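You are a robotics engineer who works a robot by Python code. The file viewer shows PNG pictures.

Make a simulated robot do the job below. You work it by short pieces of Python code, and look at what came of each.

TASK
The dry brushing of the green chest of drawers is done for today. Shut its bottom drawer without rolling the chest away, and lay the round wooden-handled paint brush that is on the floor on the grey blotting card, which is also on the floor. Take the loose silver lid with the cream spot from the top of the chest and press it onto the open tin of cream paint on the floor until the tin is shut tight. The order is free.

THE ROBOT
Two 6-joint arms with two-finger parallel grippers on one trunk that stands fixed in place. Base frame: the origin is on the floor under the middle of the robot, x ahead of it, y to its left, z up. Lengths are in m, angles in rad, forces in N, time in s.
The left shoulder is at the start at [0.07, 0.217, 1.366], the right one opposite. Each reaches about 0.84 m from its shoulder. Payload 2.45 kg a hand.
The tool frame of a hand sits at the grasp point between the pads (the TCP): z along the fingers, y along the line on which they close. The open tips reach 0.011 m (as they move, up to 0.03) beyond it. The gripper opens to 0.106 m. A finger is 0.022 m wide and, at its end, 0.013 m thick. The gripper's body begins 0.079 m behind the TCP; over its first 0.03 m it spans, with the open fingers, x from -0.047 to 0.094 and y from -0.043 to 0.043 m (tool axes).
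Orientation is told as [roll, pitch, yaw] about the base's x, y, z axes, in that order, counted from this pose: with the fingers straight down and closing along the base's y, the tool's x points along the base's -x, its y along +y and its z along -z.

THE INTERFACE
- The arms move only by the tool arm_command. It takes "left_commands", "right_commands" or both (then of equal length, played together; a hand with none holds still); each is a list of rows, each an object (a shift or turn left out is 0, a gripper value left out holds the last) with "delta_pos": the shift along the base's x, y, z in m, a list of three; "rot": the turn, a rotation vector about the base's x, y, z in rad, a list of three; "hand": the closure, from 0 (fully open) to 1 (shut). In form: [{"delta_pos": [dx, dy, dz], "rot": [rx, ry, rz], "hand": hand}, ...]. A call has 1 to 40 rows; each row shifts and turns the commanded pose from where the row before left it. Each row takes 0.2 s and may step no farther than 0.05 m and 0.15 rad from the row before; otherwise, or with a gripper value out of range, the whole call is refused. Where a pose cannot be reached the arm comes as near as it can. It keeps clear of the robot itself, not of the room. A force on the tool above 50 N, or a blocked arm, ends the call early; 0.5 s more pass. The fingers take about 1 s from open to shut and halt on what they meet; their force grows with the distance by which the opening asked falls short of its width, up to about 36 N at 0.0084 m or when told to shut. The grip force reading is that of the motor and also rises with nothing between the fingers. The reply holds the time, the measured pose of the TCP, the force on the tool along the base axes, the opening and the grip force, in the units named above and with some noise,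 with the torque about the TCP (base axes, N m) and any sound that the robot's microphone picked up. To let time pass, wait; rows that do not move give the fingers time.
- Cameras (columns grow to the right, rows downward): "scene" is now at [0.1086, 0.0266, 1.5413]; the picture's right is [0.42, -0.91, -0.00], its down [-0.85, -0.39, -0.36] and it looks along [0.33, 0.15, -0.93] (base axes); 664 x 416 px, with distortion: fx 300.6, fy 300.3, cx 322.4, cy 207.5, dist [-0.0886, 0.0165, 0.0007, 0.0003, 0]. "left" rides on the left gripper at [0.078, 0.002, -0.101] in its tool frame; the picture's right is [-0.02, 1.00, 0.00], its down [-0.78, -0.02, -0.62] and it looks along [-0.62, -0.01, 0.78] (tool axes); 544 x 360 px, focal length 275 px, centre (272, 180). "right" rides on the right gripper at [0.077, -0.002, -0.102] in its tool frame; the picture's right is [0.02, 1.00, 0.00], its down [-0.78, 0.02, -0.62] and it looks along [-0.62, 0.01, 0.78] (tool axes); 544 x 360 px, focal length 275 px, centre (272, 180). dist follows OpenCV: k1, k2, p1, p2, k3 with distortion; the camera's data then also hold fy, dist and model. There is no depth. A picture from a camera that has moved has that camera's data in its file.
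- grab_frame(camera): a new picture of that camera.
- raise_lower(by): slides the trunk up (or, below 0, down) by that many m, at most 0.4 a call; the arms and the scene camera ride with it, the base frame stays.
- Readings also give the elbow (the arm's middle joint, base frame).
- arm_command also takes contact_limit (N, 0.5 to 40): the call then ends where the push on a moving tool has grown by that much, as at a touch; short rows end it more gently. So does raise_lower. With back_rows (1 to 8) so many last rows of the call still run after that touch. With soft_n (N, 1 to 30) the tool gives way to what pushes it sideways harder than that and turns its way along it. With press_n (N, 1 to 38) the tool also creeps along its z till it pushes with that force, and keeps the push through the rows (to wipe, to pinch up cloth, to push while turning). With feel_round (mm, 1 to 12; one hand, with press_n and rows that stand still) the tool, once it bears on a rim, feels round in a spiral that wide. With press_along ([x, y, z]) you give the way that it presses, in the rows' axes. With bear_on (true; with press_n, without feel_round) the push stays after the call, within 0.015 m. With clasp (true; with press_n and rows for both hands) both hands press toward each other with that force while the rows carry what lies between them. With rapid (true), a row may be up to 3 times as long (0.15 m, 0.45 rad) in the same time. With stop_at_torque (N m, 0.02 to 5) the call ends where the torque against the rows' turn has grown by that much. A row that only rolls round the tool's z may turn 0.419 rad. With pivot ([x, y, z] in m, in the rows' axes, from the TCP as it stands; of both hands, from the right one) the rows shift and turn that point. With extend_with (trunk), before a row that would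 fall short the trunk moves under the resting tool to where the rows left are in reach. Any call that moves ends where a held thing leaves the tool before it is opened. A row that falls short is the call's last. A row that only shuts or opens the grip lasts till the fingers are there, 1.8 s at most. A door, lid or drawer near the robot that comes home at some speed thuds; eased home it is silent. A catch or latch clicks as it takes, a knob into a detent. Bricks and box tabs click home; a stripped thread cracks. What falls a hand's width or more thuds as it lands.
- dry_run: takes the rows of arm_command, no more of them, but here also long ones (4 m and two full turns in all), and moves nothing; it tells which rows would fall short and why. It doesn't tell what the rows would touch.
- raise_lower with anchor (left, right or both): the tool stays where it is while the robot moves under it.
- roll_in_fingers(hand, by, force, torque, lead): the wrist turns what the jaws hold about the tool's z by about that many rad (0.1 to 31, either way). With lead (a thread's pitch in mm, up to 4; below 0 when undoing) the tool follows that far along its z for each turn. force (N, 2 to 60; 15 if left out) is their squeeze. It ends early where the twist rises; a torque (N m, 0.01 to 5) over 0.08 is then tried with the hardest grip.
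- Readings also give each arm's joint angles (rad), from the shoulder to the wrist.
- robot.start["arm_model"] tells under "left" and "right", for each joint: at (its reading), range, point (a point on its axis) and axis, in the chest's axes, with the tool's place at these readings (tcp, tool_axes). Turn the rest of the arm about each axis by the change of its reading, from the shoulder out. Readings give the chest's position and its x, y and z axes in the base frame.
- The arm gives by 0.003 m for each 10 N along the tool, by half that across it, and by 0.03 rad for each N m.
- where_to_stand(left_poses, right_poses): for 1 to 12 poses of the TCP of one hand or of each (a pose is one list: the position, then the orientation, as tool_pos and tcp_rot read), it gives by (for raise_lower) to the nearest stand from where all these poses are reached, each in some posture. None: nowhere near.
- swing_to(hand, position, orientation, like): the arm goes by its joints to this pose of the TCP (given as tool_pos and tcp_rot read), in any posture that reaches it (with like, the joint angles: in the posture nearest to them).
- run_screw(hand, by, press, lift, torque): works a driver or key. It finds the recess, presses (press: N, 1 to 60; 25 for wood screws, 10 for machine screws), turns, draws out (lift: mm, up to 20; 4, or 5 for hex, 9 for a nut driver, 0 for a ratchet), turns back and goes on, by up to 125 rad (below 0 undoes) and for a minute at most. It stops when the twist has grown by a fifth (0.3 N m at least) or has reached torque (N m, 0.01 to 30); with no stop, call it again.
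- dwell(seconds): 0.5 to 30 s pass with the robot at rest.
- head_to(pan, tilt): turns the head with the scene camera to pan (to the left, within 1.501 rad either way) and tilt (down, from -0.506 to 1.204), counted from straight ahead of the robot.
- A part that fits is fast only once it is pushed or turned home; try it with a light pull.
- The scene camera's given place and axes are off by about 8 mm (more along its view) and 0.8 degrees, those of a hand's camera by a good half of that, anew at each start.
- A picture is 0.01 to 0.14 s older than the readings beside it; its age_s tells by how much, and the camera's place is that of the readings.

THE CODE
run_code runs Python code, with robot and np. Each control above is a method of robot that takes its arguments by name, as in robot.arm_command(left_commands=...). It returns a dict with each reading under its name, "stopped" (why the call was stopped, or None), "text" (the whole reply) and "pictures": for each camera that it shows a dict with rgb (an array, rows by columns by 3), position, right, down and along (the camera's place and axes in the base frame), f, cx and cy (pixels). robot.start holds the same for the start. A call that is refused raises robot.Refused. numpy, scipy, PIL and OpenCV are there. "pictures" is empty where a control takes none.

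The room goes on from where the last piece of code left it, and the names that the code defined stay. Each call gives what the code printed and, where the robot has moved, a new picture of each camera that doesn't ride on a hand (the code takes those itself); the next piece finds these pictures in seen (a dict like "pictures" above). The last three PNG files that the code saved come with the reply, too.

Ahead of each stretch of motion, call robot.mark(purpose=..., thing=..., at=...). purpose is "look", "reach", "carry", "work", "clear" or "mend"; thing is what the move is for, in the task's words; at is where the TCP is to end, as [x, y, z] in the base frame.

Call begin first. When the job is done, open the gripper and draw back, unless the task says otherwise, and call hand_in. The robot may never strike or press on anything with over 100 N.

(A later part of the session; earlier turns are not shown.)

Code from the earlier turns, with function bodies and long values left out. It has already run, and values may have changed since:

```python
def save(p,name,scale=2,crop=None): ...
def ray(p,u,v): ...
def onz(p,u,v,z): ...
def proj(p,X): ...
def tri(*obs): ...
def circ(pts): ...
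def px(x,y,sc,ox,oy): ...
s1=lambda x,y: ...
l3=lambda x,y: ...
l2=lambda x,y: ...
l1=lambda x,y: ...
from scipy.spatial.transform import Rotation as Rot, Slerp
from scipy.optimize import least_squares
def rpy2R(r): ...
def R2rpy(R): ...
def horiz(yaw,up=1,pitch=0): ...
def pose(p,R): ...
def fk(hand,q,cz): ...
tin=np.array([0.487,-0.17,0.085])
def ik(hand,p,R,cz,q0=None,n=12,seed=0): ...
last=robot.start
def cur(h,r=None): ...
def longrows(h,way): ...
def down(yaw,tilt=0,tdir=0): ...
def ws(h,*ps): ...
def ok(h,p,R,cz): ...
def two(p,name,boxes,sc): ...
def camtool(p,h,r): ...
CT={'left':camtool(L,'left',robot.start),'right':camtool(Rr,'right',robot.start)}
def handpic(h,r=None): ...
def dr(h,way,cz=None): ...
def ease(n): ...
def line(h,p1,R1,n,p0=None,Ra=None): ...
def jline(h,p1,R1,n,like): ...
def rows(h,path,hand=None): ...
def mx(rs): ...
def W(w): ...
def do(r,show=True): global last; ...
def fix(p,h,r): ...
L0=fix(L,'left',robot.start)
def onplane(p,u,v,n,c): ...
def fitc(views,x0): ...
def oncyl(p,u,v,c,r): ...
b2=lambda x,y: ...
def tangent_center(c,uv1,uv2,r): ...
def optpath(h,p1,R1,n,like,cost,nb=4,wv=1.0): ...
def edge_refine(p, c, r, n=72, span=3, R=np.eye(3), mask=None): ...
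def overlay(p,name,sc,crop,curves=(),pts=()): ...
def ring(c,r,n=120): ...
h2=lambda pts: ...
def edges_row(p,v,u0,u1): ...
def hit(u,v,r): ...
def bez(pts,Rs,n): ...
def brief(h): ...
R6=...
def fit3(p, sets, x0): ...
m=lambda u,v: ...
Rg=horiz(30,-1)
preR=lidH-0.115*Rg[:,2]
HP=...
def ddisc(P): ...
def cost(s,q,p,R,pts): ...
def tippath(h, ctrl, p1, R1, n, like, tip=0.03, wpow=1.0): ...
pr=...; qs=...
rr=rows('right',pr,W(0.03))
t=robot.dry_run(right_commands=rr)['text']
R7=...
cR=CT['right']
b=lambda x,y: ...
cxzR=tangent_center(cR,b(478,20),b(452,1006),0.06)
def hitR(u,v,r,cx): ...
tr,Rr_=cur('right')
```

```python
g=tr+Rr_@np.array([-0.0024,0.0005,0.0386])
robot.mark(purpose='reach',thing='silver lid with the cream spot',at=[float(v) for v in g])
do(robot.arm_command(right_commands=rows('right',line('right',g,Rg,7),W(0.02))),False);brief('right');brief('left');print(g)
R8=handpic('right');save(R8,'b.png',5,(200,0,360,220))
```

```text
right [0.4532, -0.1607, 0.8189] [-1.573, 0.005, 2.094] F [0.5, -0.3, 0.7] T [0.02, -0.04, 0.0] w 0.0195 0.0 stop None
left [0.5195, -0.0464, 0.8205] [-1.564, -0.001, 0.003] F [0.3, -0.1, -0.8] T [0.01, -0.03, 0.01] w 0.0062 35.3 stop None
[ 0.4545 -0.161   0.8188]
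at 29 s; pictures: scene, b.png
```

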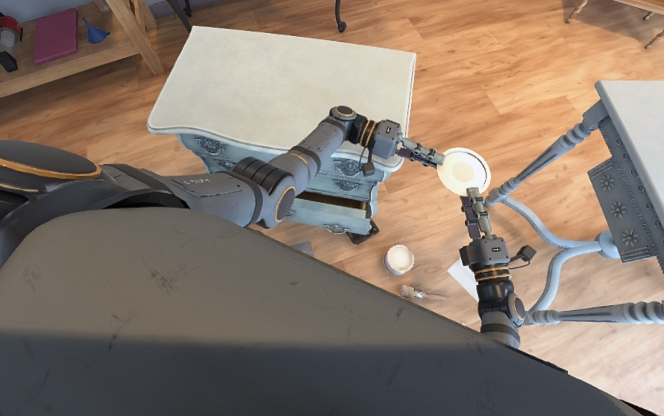

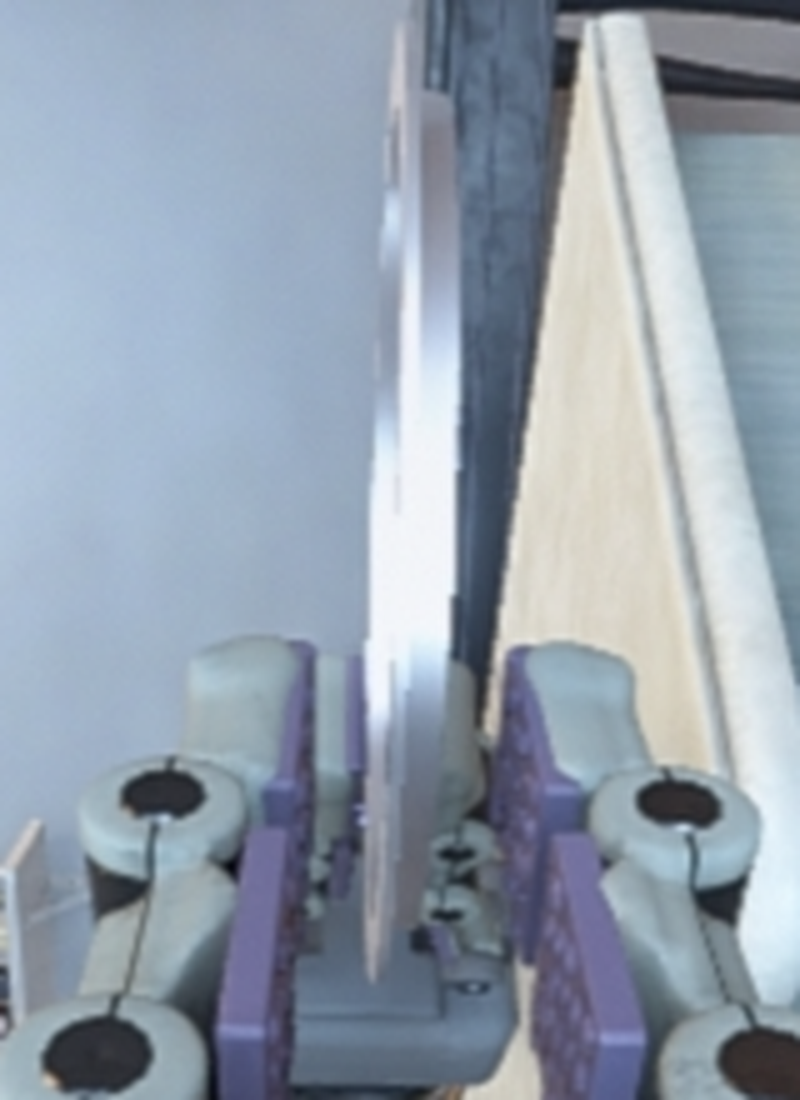

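```python
b=lambda x,y:px(x,y,5,200,0)
c8=tangent_center(cR,b(404,20),b(372,985),0.06);print(c8)
adv=float(np.clip(c8[1]-0.0775,0,0.004));d=Rg[:,2]*adv
do(robot.arm_command(right_commands=[{'delta_pos':[float(v) for v in d],'hand':W(0.014)},{'hand':1.0},{}]),False);brief('right');brief('left')
R9=handpic('right');save(R9,'b.png',5,(200,0,360,220))
p,R=cur('left');WL=np.array([0.285,0.06,0.90])
pl=bez([p,p+[0,0.08,0.0],[0.42,0.06,0.86],WL],(R,horiz(-90,-1)),14)
rl=[{'hand':W(0.04)}]+rows('left',pl,W(0.06));print(mx([r for r in rl if 'rot' in r]),robot.dry_run(left_commands=rl)['text'])
```

```text
[0.0002 0.0776]
right [0.4534, -0.1622, 0.8197] [-1.57, 0.002, 2.092] F [0.1, 0.7, 0.8] T [0.06, 0.02, 0.02] w 0.0065 35.7 stop None
left [0.5195, -0.0467, 0.8205] [-1.564, -0.003, 0.005] F [0.1, -0.7, -0.5] T [0.0, -0.06, 0.01] w 0.0062 35.6 stop None
(np.float64(0.03033153083693253), np.float64(0.0008438089805101885)) every row is in reach
at 31 s; pictures: scene, b.png
```

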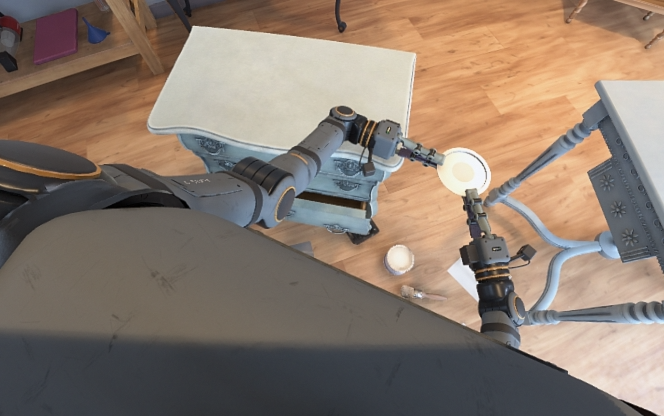

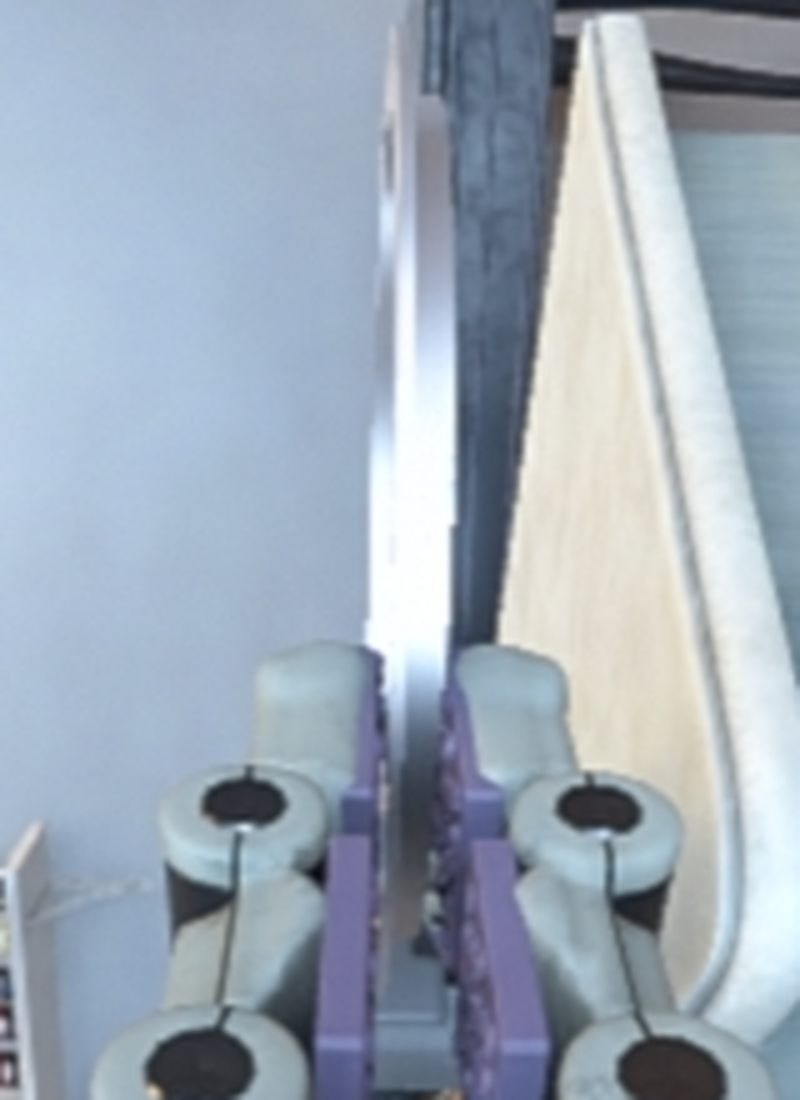

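```python
robot.mark(purpose='clear',thing='silver lid with the cream spot',at=[float(v) for v in WL])
p,R=cur('right');Rt=horiz(25,-1);over=tin-0.094*Rt[:,2];over[2]=0.81
rr=[{}]*5+rows('right',line('right',over,Rt,10))
t=robot.dry_run(left_commands=rl,right_commands=rr)['text'];print(t)
if t.startswith('every'):
    do(robot.arm_command(left_commands=rl,right_commands=rr))
    R10=handpic('right');L10=handpic('left');save(R10,'b.png',5,(200,0,360,220));save(L10,'a.png')
```

```text
every row is in reach
time_s: 34.7
left_tool_pos: [0.2861, 0.0596, 0.9009]
left_tcp_rot: [-1.569, 0.003, -0.005]
left_wrist_force: [0.8, 0.2, -0.1]
left_torque: [-0.04, 0.01, 0.03]
left_grip_width: 0.06
left_grip_force: 0.0
left_joint angles: [-0.466, 0.302, 0.0, 1.957, 1.85, -1.464, -0.096]
left_elbow: [-0.0284, 0.3041, 0.9612]
right_tool_pos: [0.4022, -0.2085, 0.8092]
right_tcp_rot: [-1.576, 0.001, 2.014]
right_wrist_force: [0.0, -0.7, 0.0]
right_torque: [-0.03, 0.0, 0.0]
right_grip_width: 0.0065
right_grip_force: 35.3
right_joint angles: [-0.618, 0.311, 0.0, 1.724, -0.449, 0.606, -0.935]
right_elbow: [-0.07, -0.3052, 0.9814]
left joints allow a turn about the tool's z of: [2.793, -2.967]
right joints allow a turn about the tool's z of: [3.84, -1.92]
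trunk travel left (down, up): [-0.701, 0.239]
chest position: [0.0006, 0.0002, 1.2293]
chest axes: [[1.0, 0.0, -0.0009], [0.0, 1.0, 0.0001], [0.0009, -0.0001, 1.0]]
head pan, tilt: [0.429, 1.201]
at 35 s; pictures: scene, b.png, a.png
```

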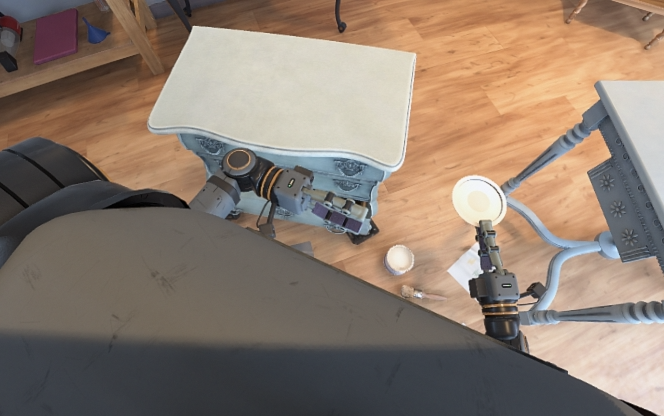

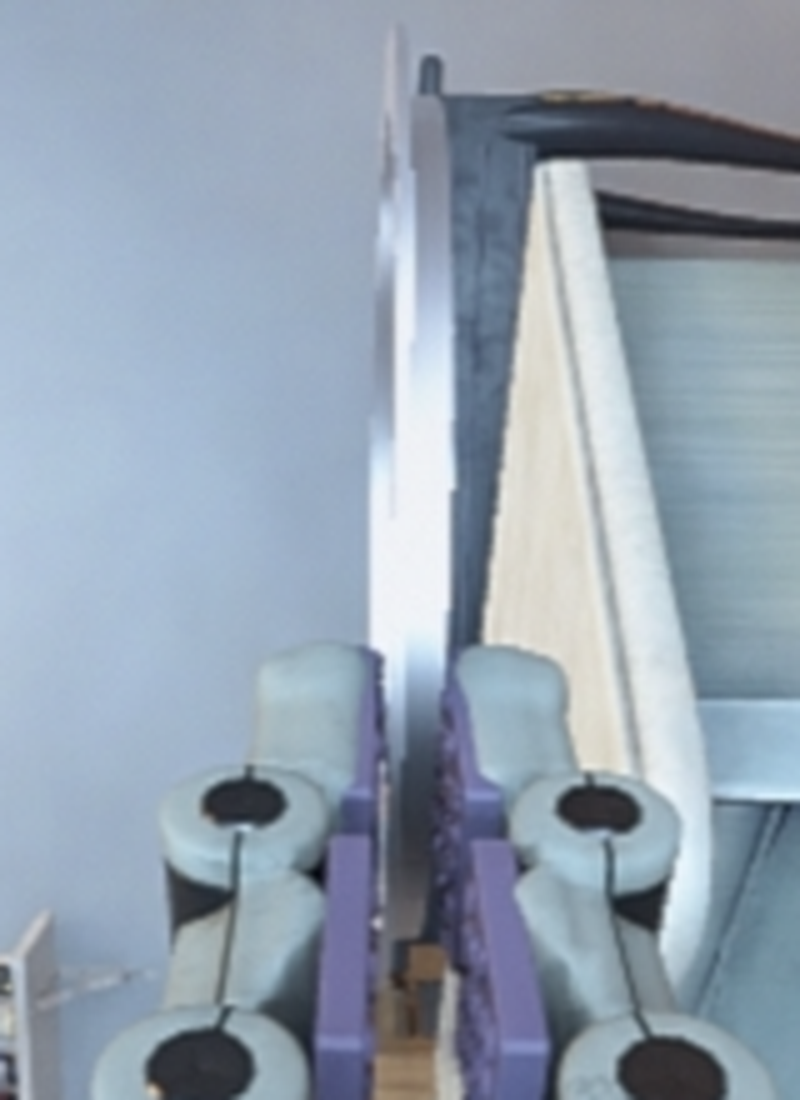

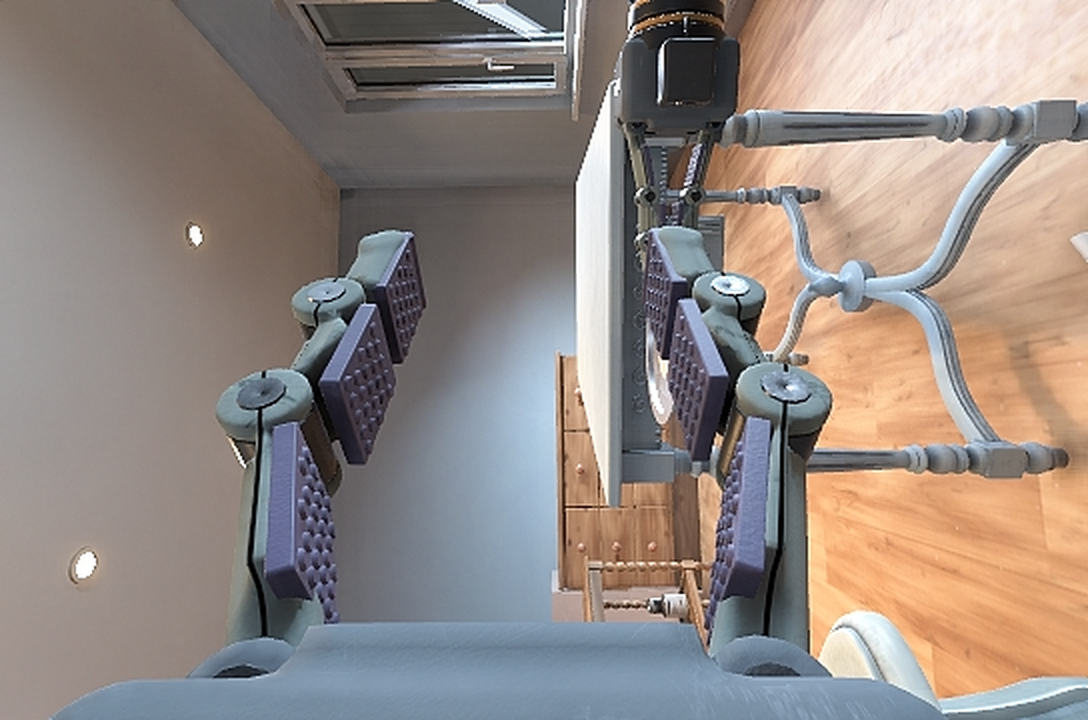

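```python
robot.mark(purpose='carry',thing='silver lid with the cream spot',at=[float(over[0]),float(over[1]),0.087])
do(robot.raise_lower(by=-0.4),False);brief('right');brief('left')
sc=lambda:robot.grab_frame(camera='scene')['pictures']['scene']
S11=sc();R11=handpic('right');L11=handpic('left');save(S11,'a.png');save(L11,'b.png');save(R11,'c.png')
```

```text
right [0.4001, -0.2085, 0.4101] [-1.576, 0.003, 2.014] F [0.9, 0.3, -0.2] T [-0.01, -0.05, 0.02] w 0.0065 35.2 stop None
left [0.2847, 0.0604, 0.5027] [-1.569, 0.003, -0.005] F [0.3, 0.1, -0.3] T [-0.06, -0.05, 0.02] w 0.06 0.1 stop None
at 40 s; pictures: scene, a.png, b.png, c.png
```

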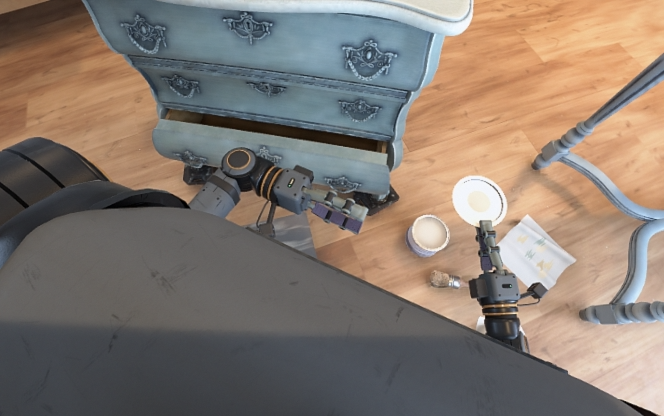

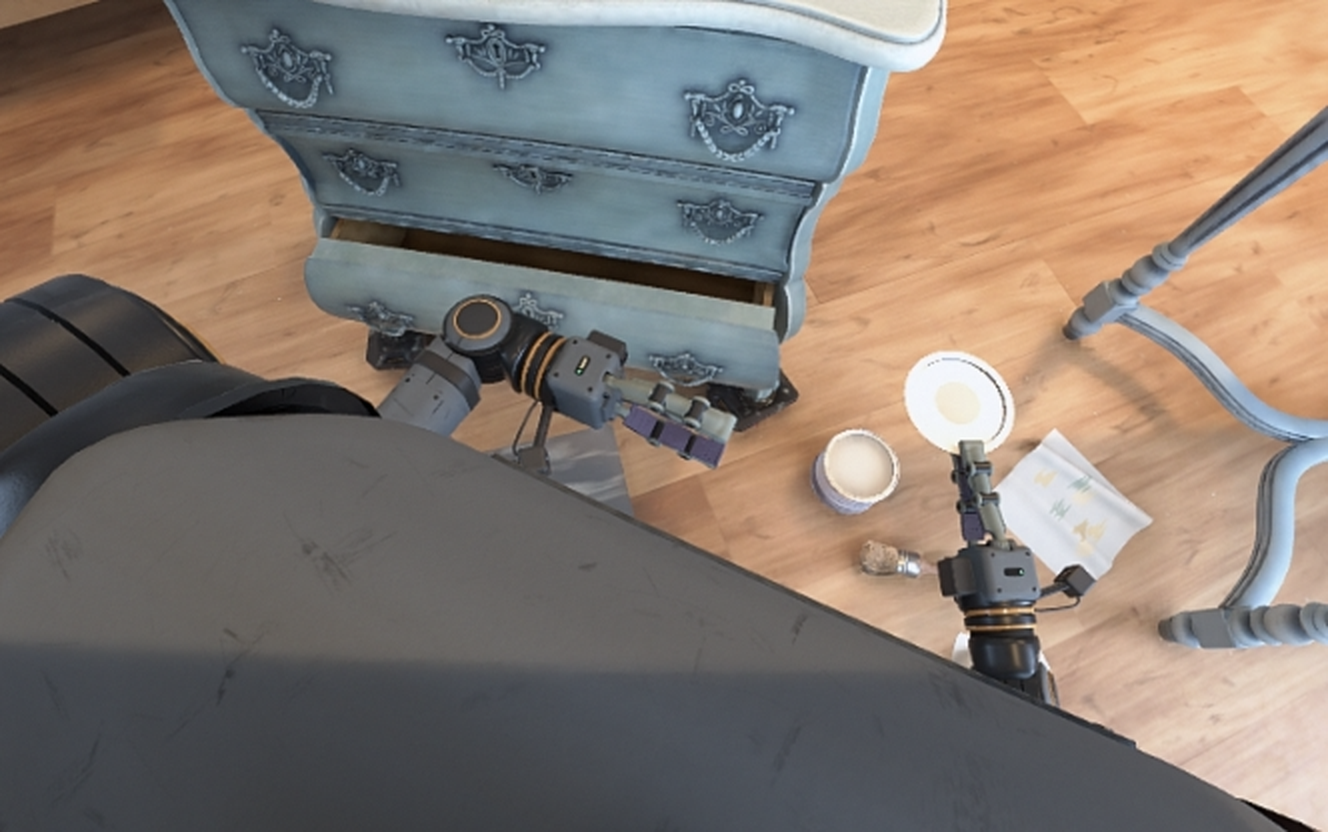

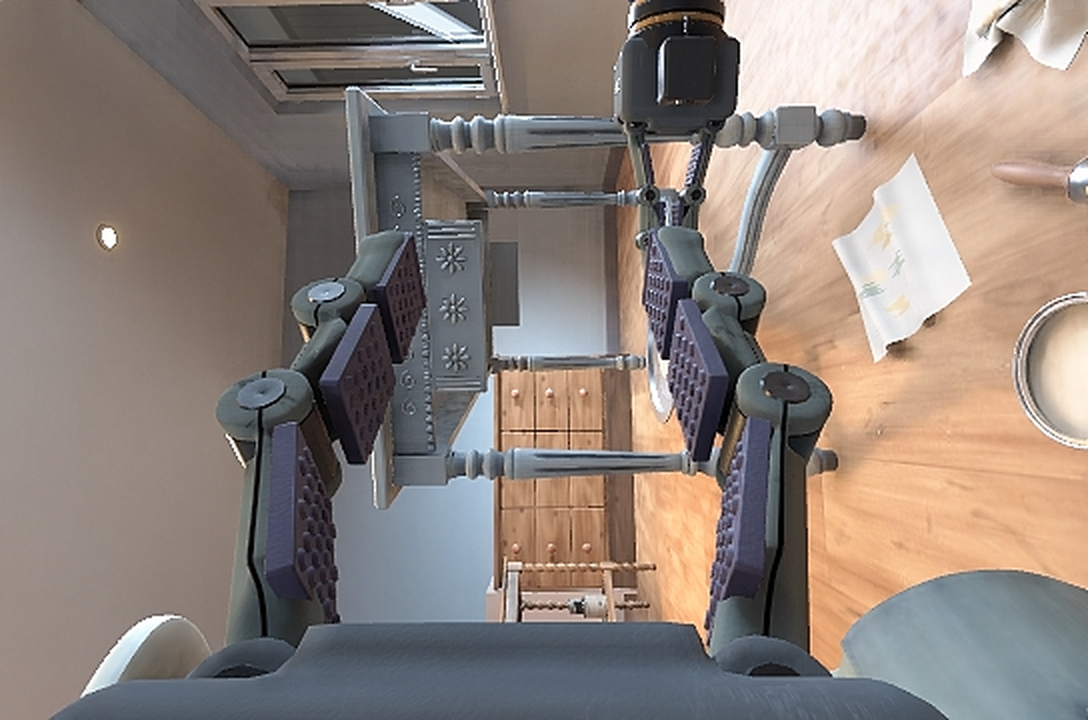

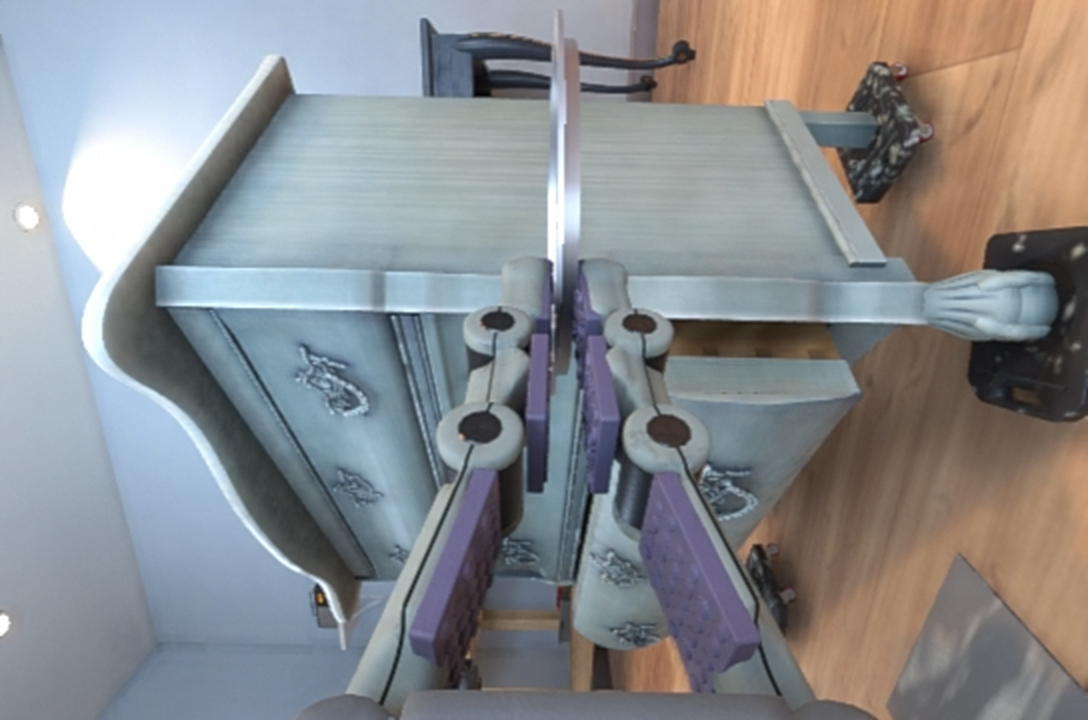

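```python
P2=lambda p,x,y:(p,*px(x,y,2,0,0))
print('cloth',[onz(*P2(L11,x,y),0.005) for x,y in [(965,77),(1068,70),(1085,30),(1000,25),(972,0)]],[onz(*P2(S11,x,y),0.005) for x,y in [(963,633),(952,658),(1045,655)]])
print('card',[onz(*P2(R11,x,y),0.002) for x,y in [(959,553),(889,706),(1087,690),(905,720)]],[onz(*P2(S11,x,y),0.002) for x,y in [(610,425),(634,517),(490,450)]])
print('keyhole',tri(P2(R11,617,567),P2(R7,988,550),(L0,*px(562,68,4,140,0))))
print('right handle',tri(P2(S11,685,366),(L0,*px(235,135,4,140,0)),P2(R11,722,487)))
print('left handle',tri(P2(S11,378,316),P2(R11,632,632),P2(R7,915,608)))
print('drawer top back right',tri(P2(S11,774,307),(L0,*px(103,318,4,140,0)),(R6,*px(640,72,3,180,0))))
print('drawer top back left',tri(P2(S11,321,238),(L0,*px(1160,6,4,140,0)),P2(R7,833,572)))
print('drawer bottom front right',tri(P2(S11,772,402),P2(R11,861,394)))
print('brush',[onz(*P2(S11,x,y),0.02) for x,y in [(858,556),(880,541),(880,575),(910,552),(910,578)]],[onz(*P2(L11,x,y),0.015) for x,y in [(993,170),(1070,180)]])
```

```text
cloth [array([ 0.3598, -0.5518,  0.005 ]), array([ 0.3275, -0.4145,  0.005 ]), array([ 0.2953, -0.4182,  0.005 ]), array([ 0.3047, -0.5303,  0.005 ]), array([ 0.2873, -0.5931,  0.005 ])] [array([ 0.3286, -0.4352,  0.005 ]), array([ 0.2842, -0.4287,  0.005 ]), array([ 0.3489, -0.5723,  0.005 ])]
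card [array([0.4182, 0.2368, 0.002 ]), array([0.2713, 0.421 , 0.002 ]), array([0.3102, 0.1481, 0.002 ]), array([0.2608, 0.3951, 0.002 ])] [array([0.4165, 0.2376, 0.002 ]), array([0.2844, 0.129 , 0.002 ]), array([0.2861, 0.4098, 0.002 ])]
keyhole (array([0.408 , 0.3352, 0.3255]), [0.0021, 0.002, 0.0017])
right handle (array([0.4513, 0.1275, 0.2642]), [0.0038, 0.0046, 0.0009])
left handle (array([0.3418, 0.5535, 0.2789]), [0.0027, 0.0038, 0.0059])
drawer top back right (array([0.5315, 0.0473, 0.3529]), [0.0049, 0.0038, 0.0027])
drawer top back left (array([0.3864, 0.6477, 0.3479]), [0.0038, 0.0049, 0.0015])
drawer bottom front right (array([ 0.4808, -0.0028,  0.2115]), [0.0011, 0.0011])
brush [array([ 0.3731, -0.2335,  0.02  ]), array([ 0.4116, -0.2598,  0.02  ]), array([ 0.3585, -0.2763,  0.02  ]), array([ 0.4145, -0.3116,  0.02  ]), array([ 0.3739, -0.3236,  0.02  ])] [array([ 0.4281, -0.433 ,  0.015 ]), array([ 0.4051, -0.3394,  0.015 ])]
at 40 s; pictures: none, as the robot has not moved
```

```python
do(robot.raise_lower(by=-0.215))
S12=sc();R12=handpic('right');L12=handpic('left');save(S12,'a.png',5,(400,150,580,330));save(L12,'b.png');save(R12,'c.png')
```

```text
time_s: 42.9
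left_tool_pos: [0.2845, 0.0605, 0.2868]
left_tcp_rot: [-1.569, 0.003, -0.005]
left_wrist_force: [0.0, -0.5, -0.2]
left_torque: [-0.05, 0.0, 0.0]
left_grip_width: 0.06
left_grip_force: 0.0
left_joint angles: [-0.468, 0.305, 0.0, 1.96, 1.854, -1.461, -0.093]
left_elbow: [-0.0344, 0.3033, 0.3467]
right_tool_pos: [0.4011, -0.2085, 0.1961]
right_tcp_rot: [-1.576, 0.003, 2.014]
right_wrist_force: [-0.7, -0.3, -0.7]
right_torque: [0.0, 0.0, 0.0]
right_grip_width: 0.0065
right_grip_force: 35.2
right_joint angles: [-0.621, 0.314, 0.0, 1.733, -0.445, 0.602, -0.935]
right_elbow: [-0.0718, -0.3097, 0.3654]
trunk travel left (down, up): [-0.086, 0.854]
chest position: [0.0005, -0.0014, 0.6127]
chest axes: [[1.0, 0.0, -0.0008], [0.0, 1.0, 0.0001], [0.0008, -0.0001, 1.0]]
head pan, tilt: [0.429, 1.201]
at 43 s; pictures: scene, a.png, b.png, c.png
```

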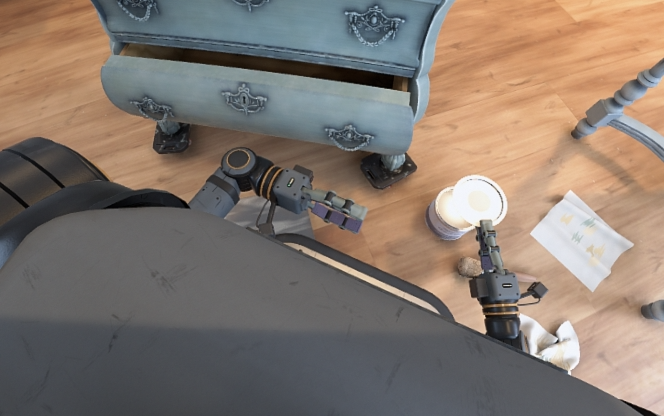

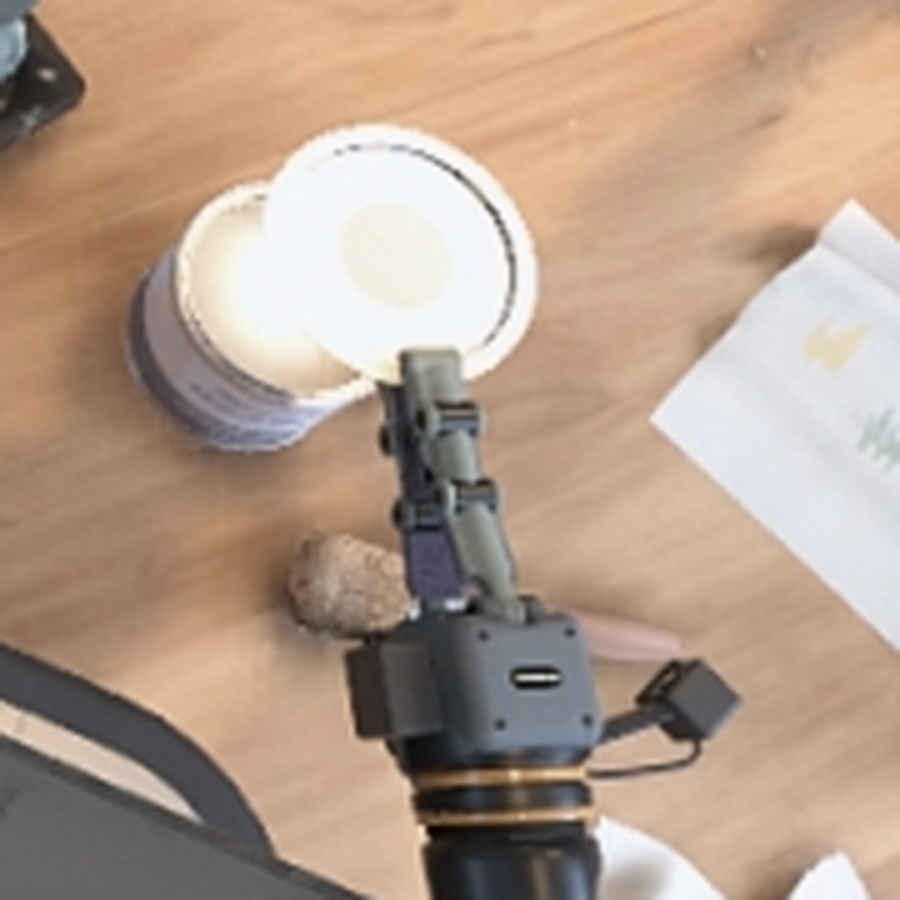

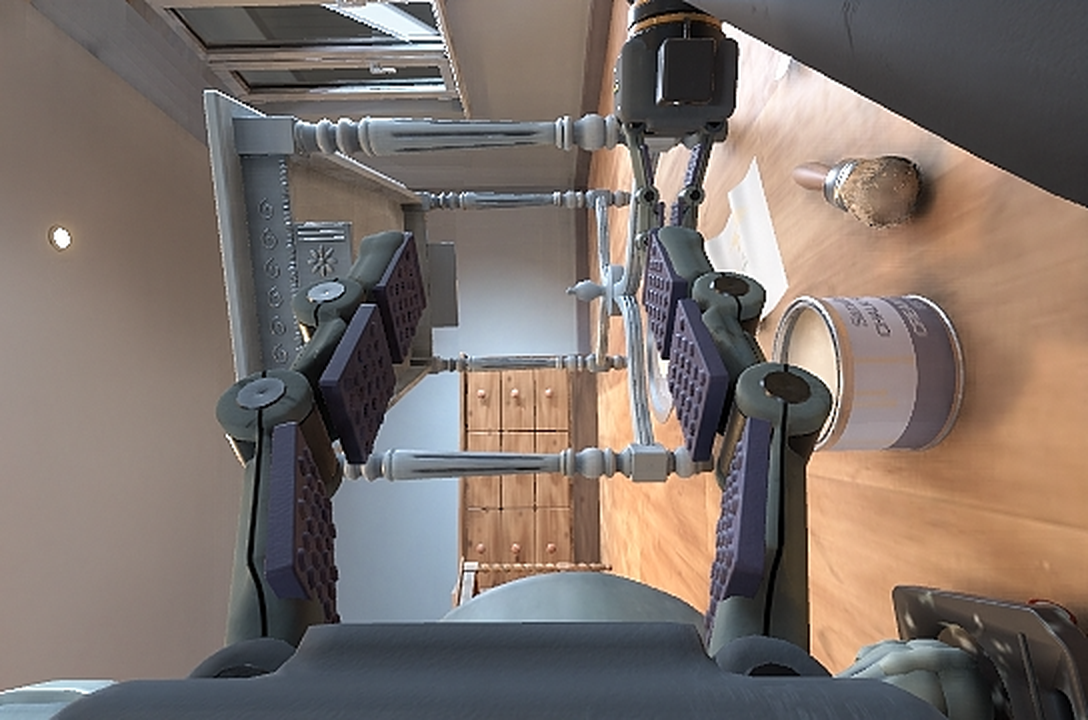

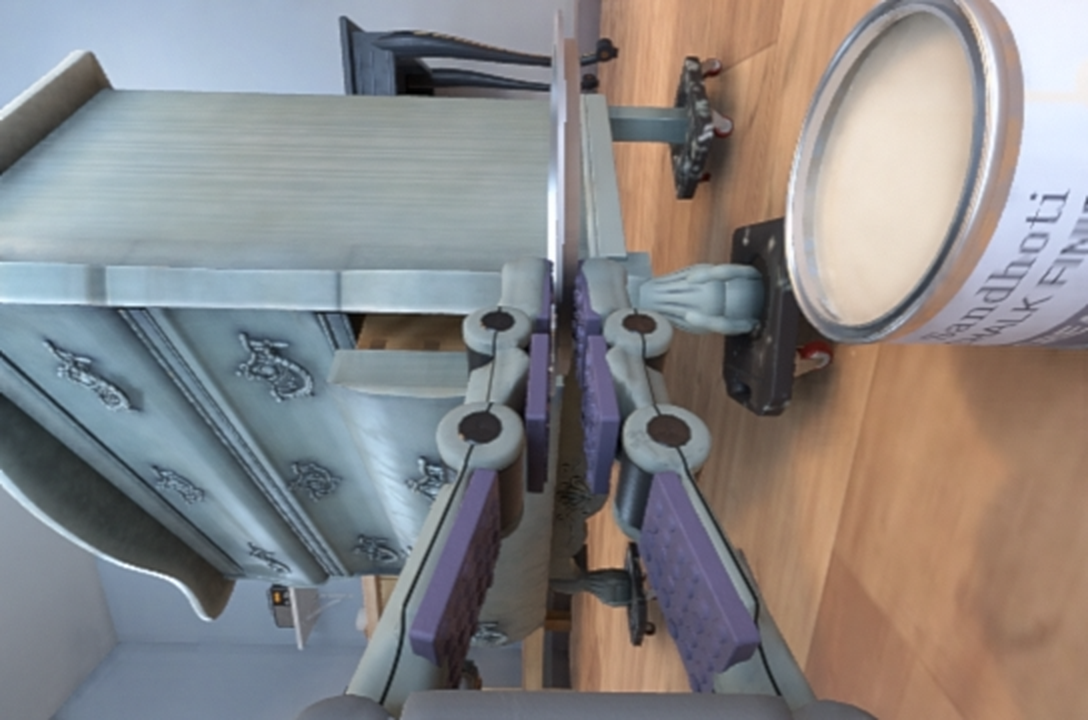

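```python
save(R12,'a.png',6,(380,0,544,180));save(L12,'b.png',7,(375,65,495,235));save(S11,'c.png',14,(400,208,460,265))
```

```text
at 43 s; pictures: a.png, b.png, c.png
```

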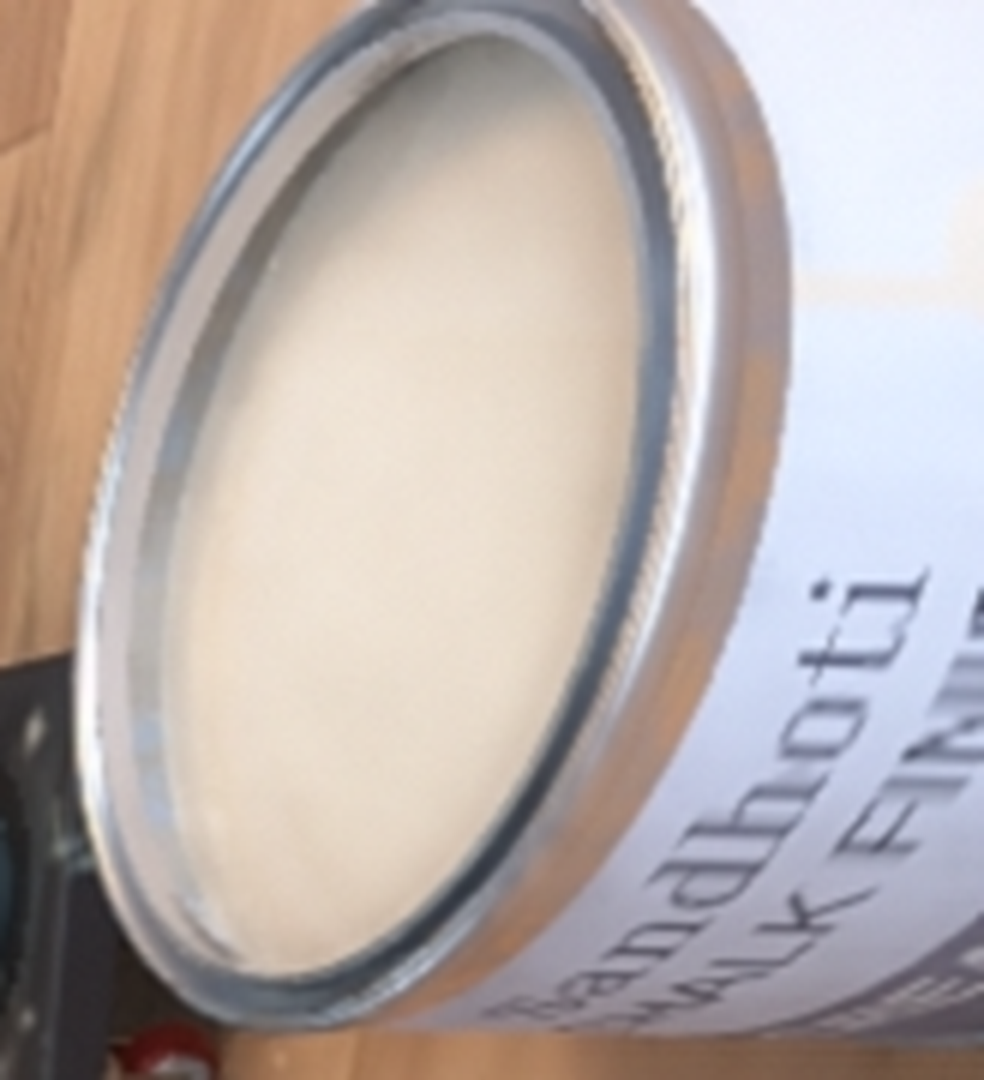

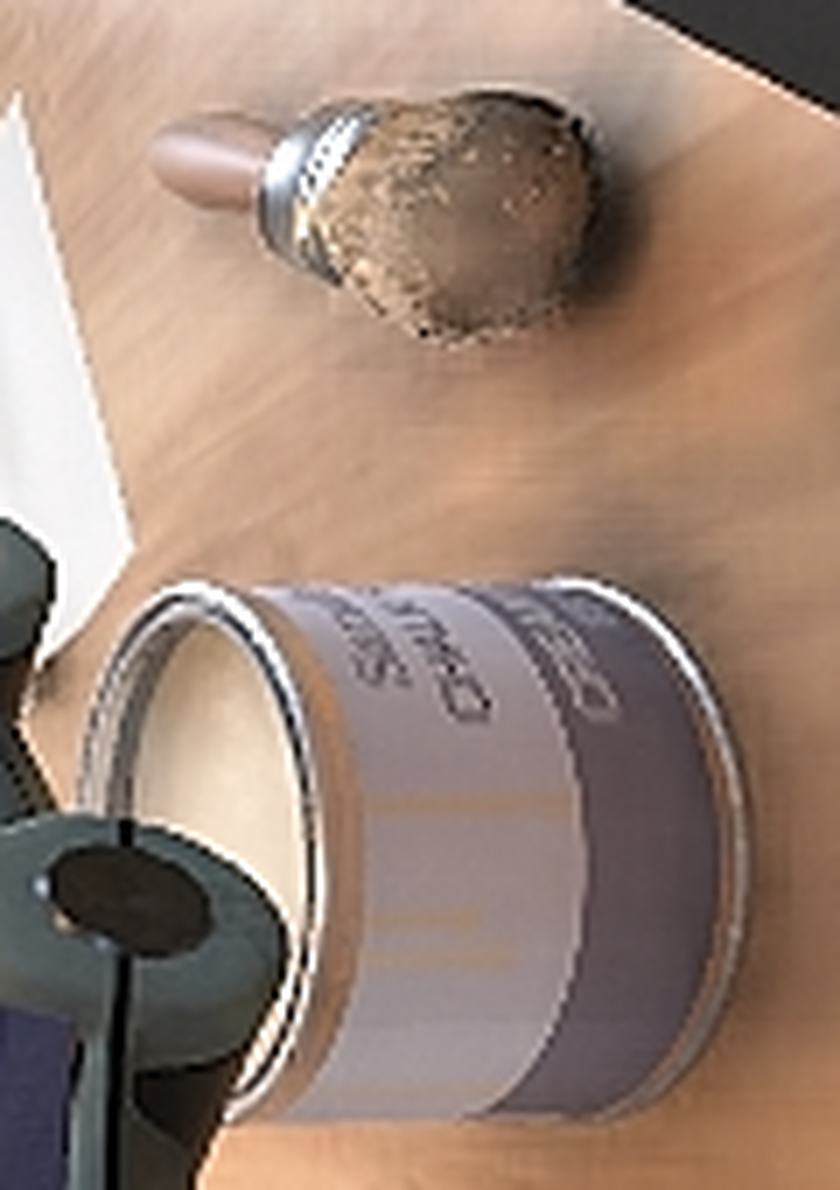

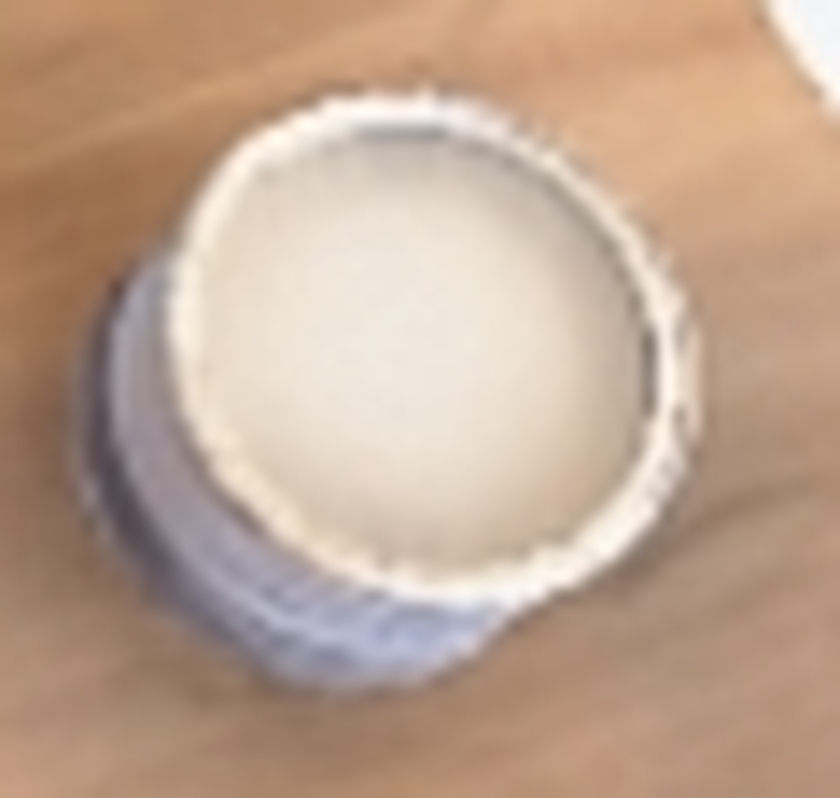

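```python
oR=[px(x,y,6,380,0) for x,y in [(375,0),(240,135),(145,335),(85,550),(77,750),(115,905),(200,1010),(300,1030),(430,975),(560,810),(670,580),(718,330),(700,130),(635,0)]]
iR=[px(x,y,6,380,0) for x,y in [(480,32),(350,110),(230,275),(160,470),(132,680),(160,870),(270,975),(400,935),(520,780),(610,560),(642,330),(615,130),(555,55)]]
oL=[px(x,y,7,375,65) for x,y in [(78,790),(92,690),(135,610),(190,580),(260,625),(312,730),(328,860),(305,1020),(240,1120)]]
oS=[px(x,y,14,400,208) for x,y in [(168,300),(230,160),(380,95),(520,125),(650,235),(700,390),(640,540),(470,605),(320,560),(205,450)]]
for z in (0.085,0.09,0.095):
    print(z,*[(np.round(circ([onz(P,u,v,z) for u,v in o])[0],4),round(circ([onz(P,u,v,z) for u,v in o])[1],4)) for P,o in ((R12,oR),(R12,iR),(L12,oL),(S11,oS))])
print(fitc([(R12,oR),(L12,oL)],[0.487,-0.17,0.085,0.06]))
print('bottom',circ([onz(L12,*px(x,y,7,375,65),0.001) for x,y in [(570,575),(660,620),(725,720),(752,860),(725,1000),(650,1090),(570,1122)]])[:2])
print('brush head end',tri((L12,*px(505,215,7,375,65)),(S12,*px(310,582,5,400,150))),'tip',tri((L12,*px(150,155,7,375,65)),(S12,*px(685,648,5,400,150)),P2(L11,993,170)))
print('lid in scene',circ([onz(S12,*px(x,y,5,400,150),0.1995) for x,y in [(272,180),(310,138),(380,124),(460,150),(520,215),(538,280),(520,345),(480,378),(320,350)]])[:2],cur('right')[0]+cur('right')[1]@np.array([0,-0.0034,0.0776]))
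```

```text
0.085 (array([ 0.4964, -0.1704]), np.float64(0.0612)) (array([ 0.4921, -0.1744]), np.float64(0.0499)) (array([ 0.4914, -0.1691]), np.float64(0.0608)) (array([ 0.4966, -0.1783]), np.float64(0.0614))
0.09 (array([ 0.49  , -0.1768]), np.float64(0.0586)) (array([ 0.4858, -0.1807]), np.float64(0.0477)) (array([ 0.4844, -0.1606]), np.float64(0.0592)) (array([ 0.4945, -0.1772]), np.float64(0.061))
0.095 (array([ 0.4835, -0.1833]), np.float64(0.056)) (array([ 0.4795, -0.187 ]), np.float64(0.0456)) (array([ 0.4773, -0.1522]), np.float64(0.0577)) (array([ 0.4923, -0.1761]), np.float64(0.0607))
(array([ 0.4957, -0.1697,  0.0845,  0.0616]), np.float64(0.0032923091264837334))
bottom (array([ 0.4942, -0.1726]), np.float64(0.0608165406018863))
brush head end (array([ 0.3786, -0.2498,  0.0157]), [0.0011, 0.0011]) tip (array([ 0.4351, -0.4546,  0.0025]), [0.0031, 0.0025, 0.004])
lid in scene (array([ 0.4711, -0.1833]), np.float64(0.0626878699418365)) [ 0.4712 -0.1752  0.1999]
at 43 s; pictures: none, as the robot has not moved
```

```python
tin=np.array([0.495,-0.1715,0.0855]);Rt=horiz(25,-1,1.0)
set_=tin-0.0935*Rt[:,2];set_[2]=0.0895
p,R=cur('right');mid=set_+[0,0,0.022]
print(dr('right',[(mid,Rt),(set_-[0,0,0.008],Rt),(set_-0.03*Rt[:,2],Rt)]))
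robot.mark(purpose='carry',thing='silver lid with the cream spot',at=[float(v) for v in set_])
do(robot.arm_command(right_commands=rows('right',line('right',mid,Rt,8))),False);brief('right');print(mid)
S13=sc();R13=handpic('right');L13=handpic('left');save(R13,'a.png',5,(240,0,460,220));save(L13,'b.png',7,(360,90,495,235))
```

```text
every row is in reach
right [0.4107, -0.211, 0.1104] [-1.549, 0.0, 2.007] F [1.2, 1.0, 0.3] T [0.02, 0.03, 0.01] w 0.0065 35.0 stop None
[ 0.4103 -0.211   0.1115]
at 46 s; pictures: scene, a.png, b.png
```

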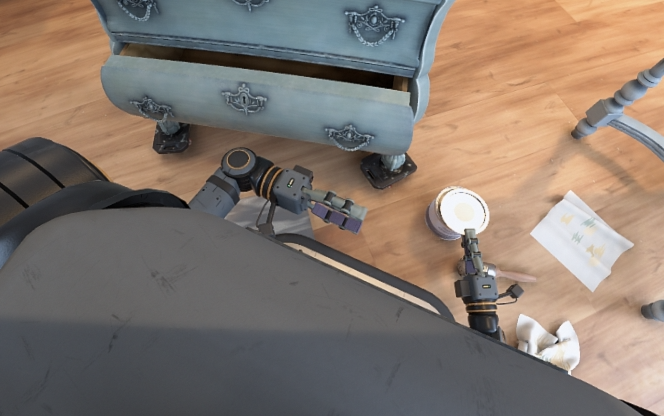

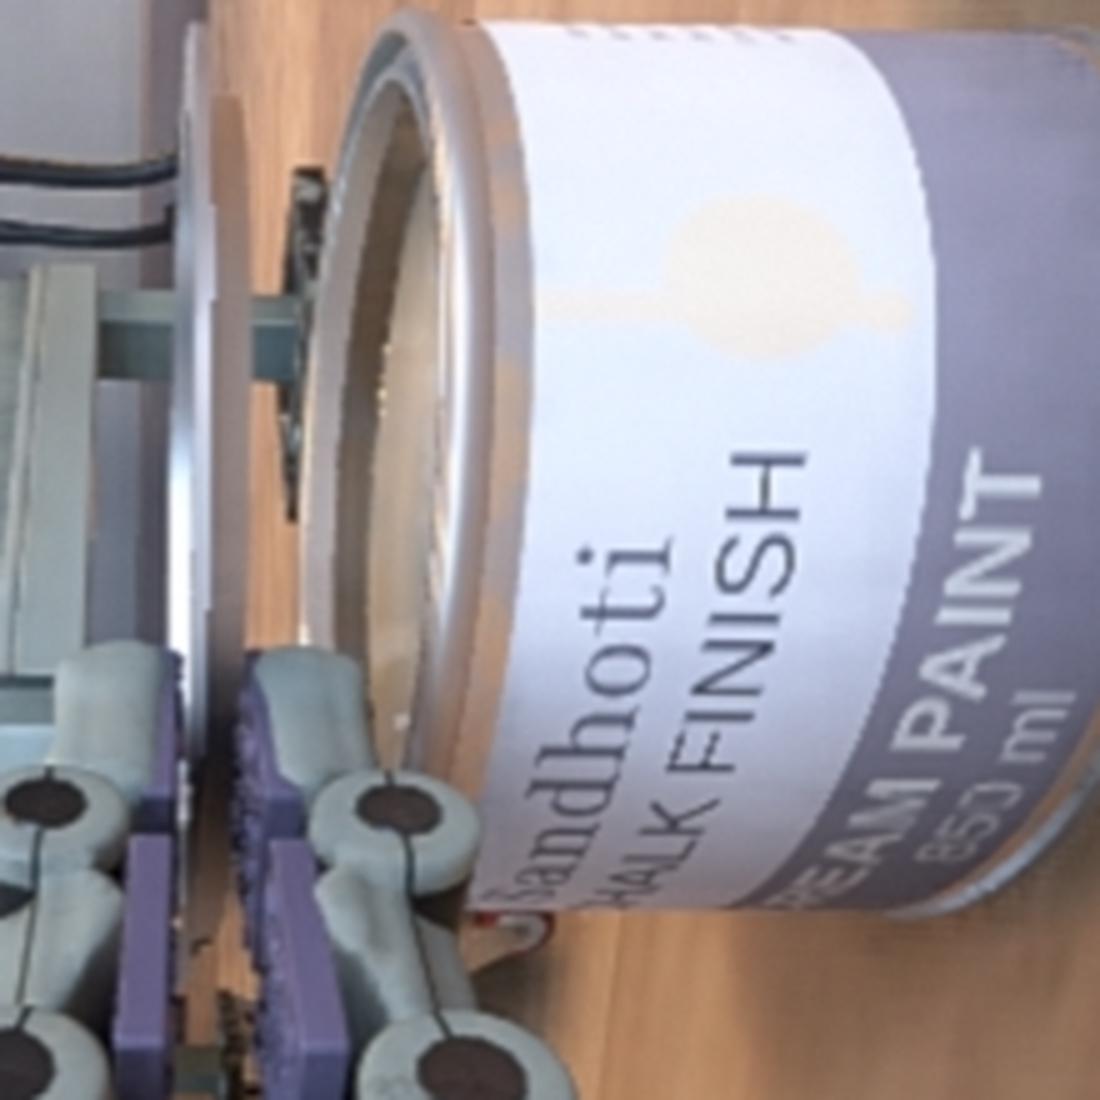

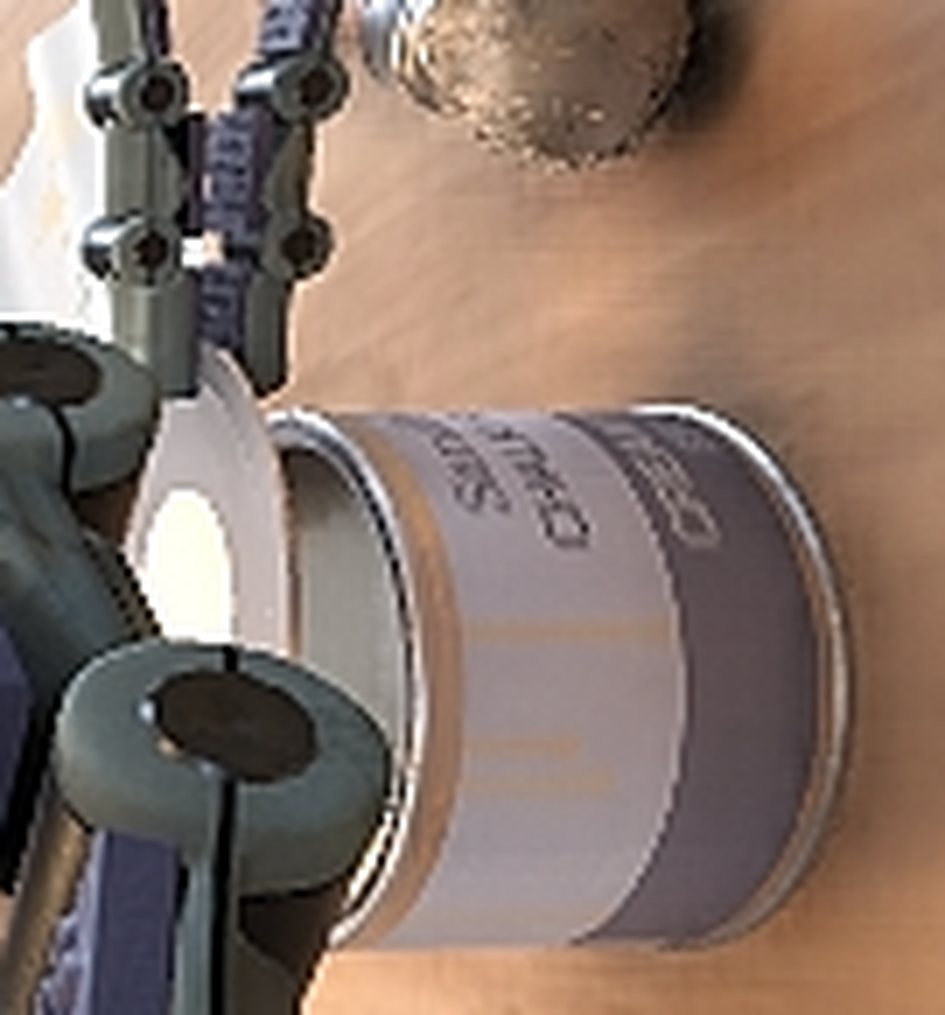

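```python
b=lambda x,y:px(x,y,5,240,0)
def tanxy(p,uv1,uv2,r):
    o,d1=ray(p,*uv1);_,d2=ray(p,*uv2);a=d1[:2]/np.linalg.norm(d1[:2]);c=d2[:2]/np.linalg.norm(d2[:2])
    m=(a+c)/np.linalg.norm(a+c);return o[:2]+m*r/np.sin(np.arccos(a@m))
p,R=cur('right')
for r in (0.0585,0.0595,0.0605):
    c=tanxy(R13,b(480,20),b(500,911),r);X,rr_=oncyl(R13,*b(405,8),c,0.001)
    print(r,c,R.T@(np.r_[c,p[2]]-p),'rim r',rr_,'rim z near',oncyl(R13,*b(447,330),c,rr_-0.0015)[0][2],'tangent z',X[2])
    print('  far rim',[ (z,round(np.linalg.norm(onz(R13,*b(299,520),z)[:2]-c),4)) for z in (0.084,0.085,0.086,0.087)])
    o,d=ray(R12,*px(700,1034,6,380,0));print('  R12 tangent',oncyl(R12,*px(700,1034,6,380,0),c,0.001)[1])
print('L cam: finger tip',onz(L13,*px(278,388,7,360,90),0.0945),p+R@np.array([-0.011,0.015,0.0305]),'tin',circ([onz(L12,u,v,0.0855) for u,v in oL])[:2])
```

```text
0.0585 [ 0.493  -0.1737] [ 0.001  -0.002   0.0903] rim r 0.05955149145805565 rim z near 0.08615782087177157 tangent z 0.08528809131462818
  far rim [(0.084, np.float64(0.0784)), (0.085, np.float64(0.0702)), (0.086, np.float64(0.0621)), (0.087, np.float64(0.054))]
  R12 tangent 0.05820995641834112
0.0595 [ 0.4953 -0.1711] [-0.0004 -0.002   0.0935] rim r 0.06056946567101389 rim z near 0.08560485090562614 tangent z 0.08471416625270212
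  far rim [(0.084, np.float64(0.0749)), (0.085, np.float64(0.0668)), (0.086, np.float64(0.0586)), (0.087, np.float64(0.0505))]
  R12 tangent 0.05905356364311587
0.0605 [ 0.4977 -0.1686] [-0.0017 -0.0021  0.0968] rim r 0.061587439883972084 rim z near 0.08505188046125746 tangent z 0.08414024119077607
  far rim [(0.084, np.float64(0.0714)), (0.085, np.float64(0.0633)), (0.086, np.float64(0.0551)), (0.087, np.float64(0.047))]
  R12 tangent 0.0598971708678906
L cam: finger tip [ 0.4308 -0.1913  0.0945] [ 0.4334 -0.1883  0.0947] tin (array([ 0.4907, -0.1682]), np.float64(0.06060416957834559))
at 46 s; pictures: none, as the robot has not moved
```

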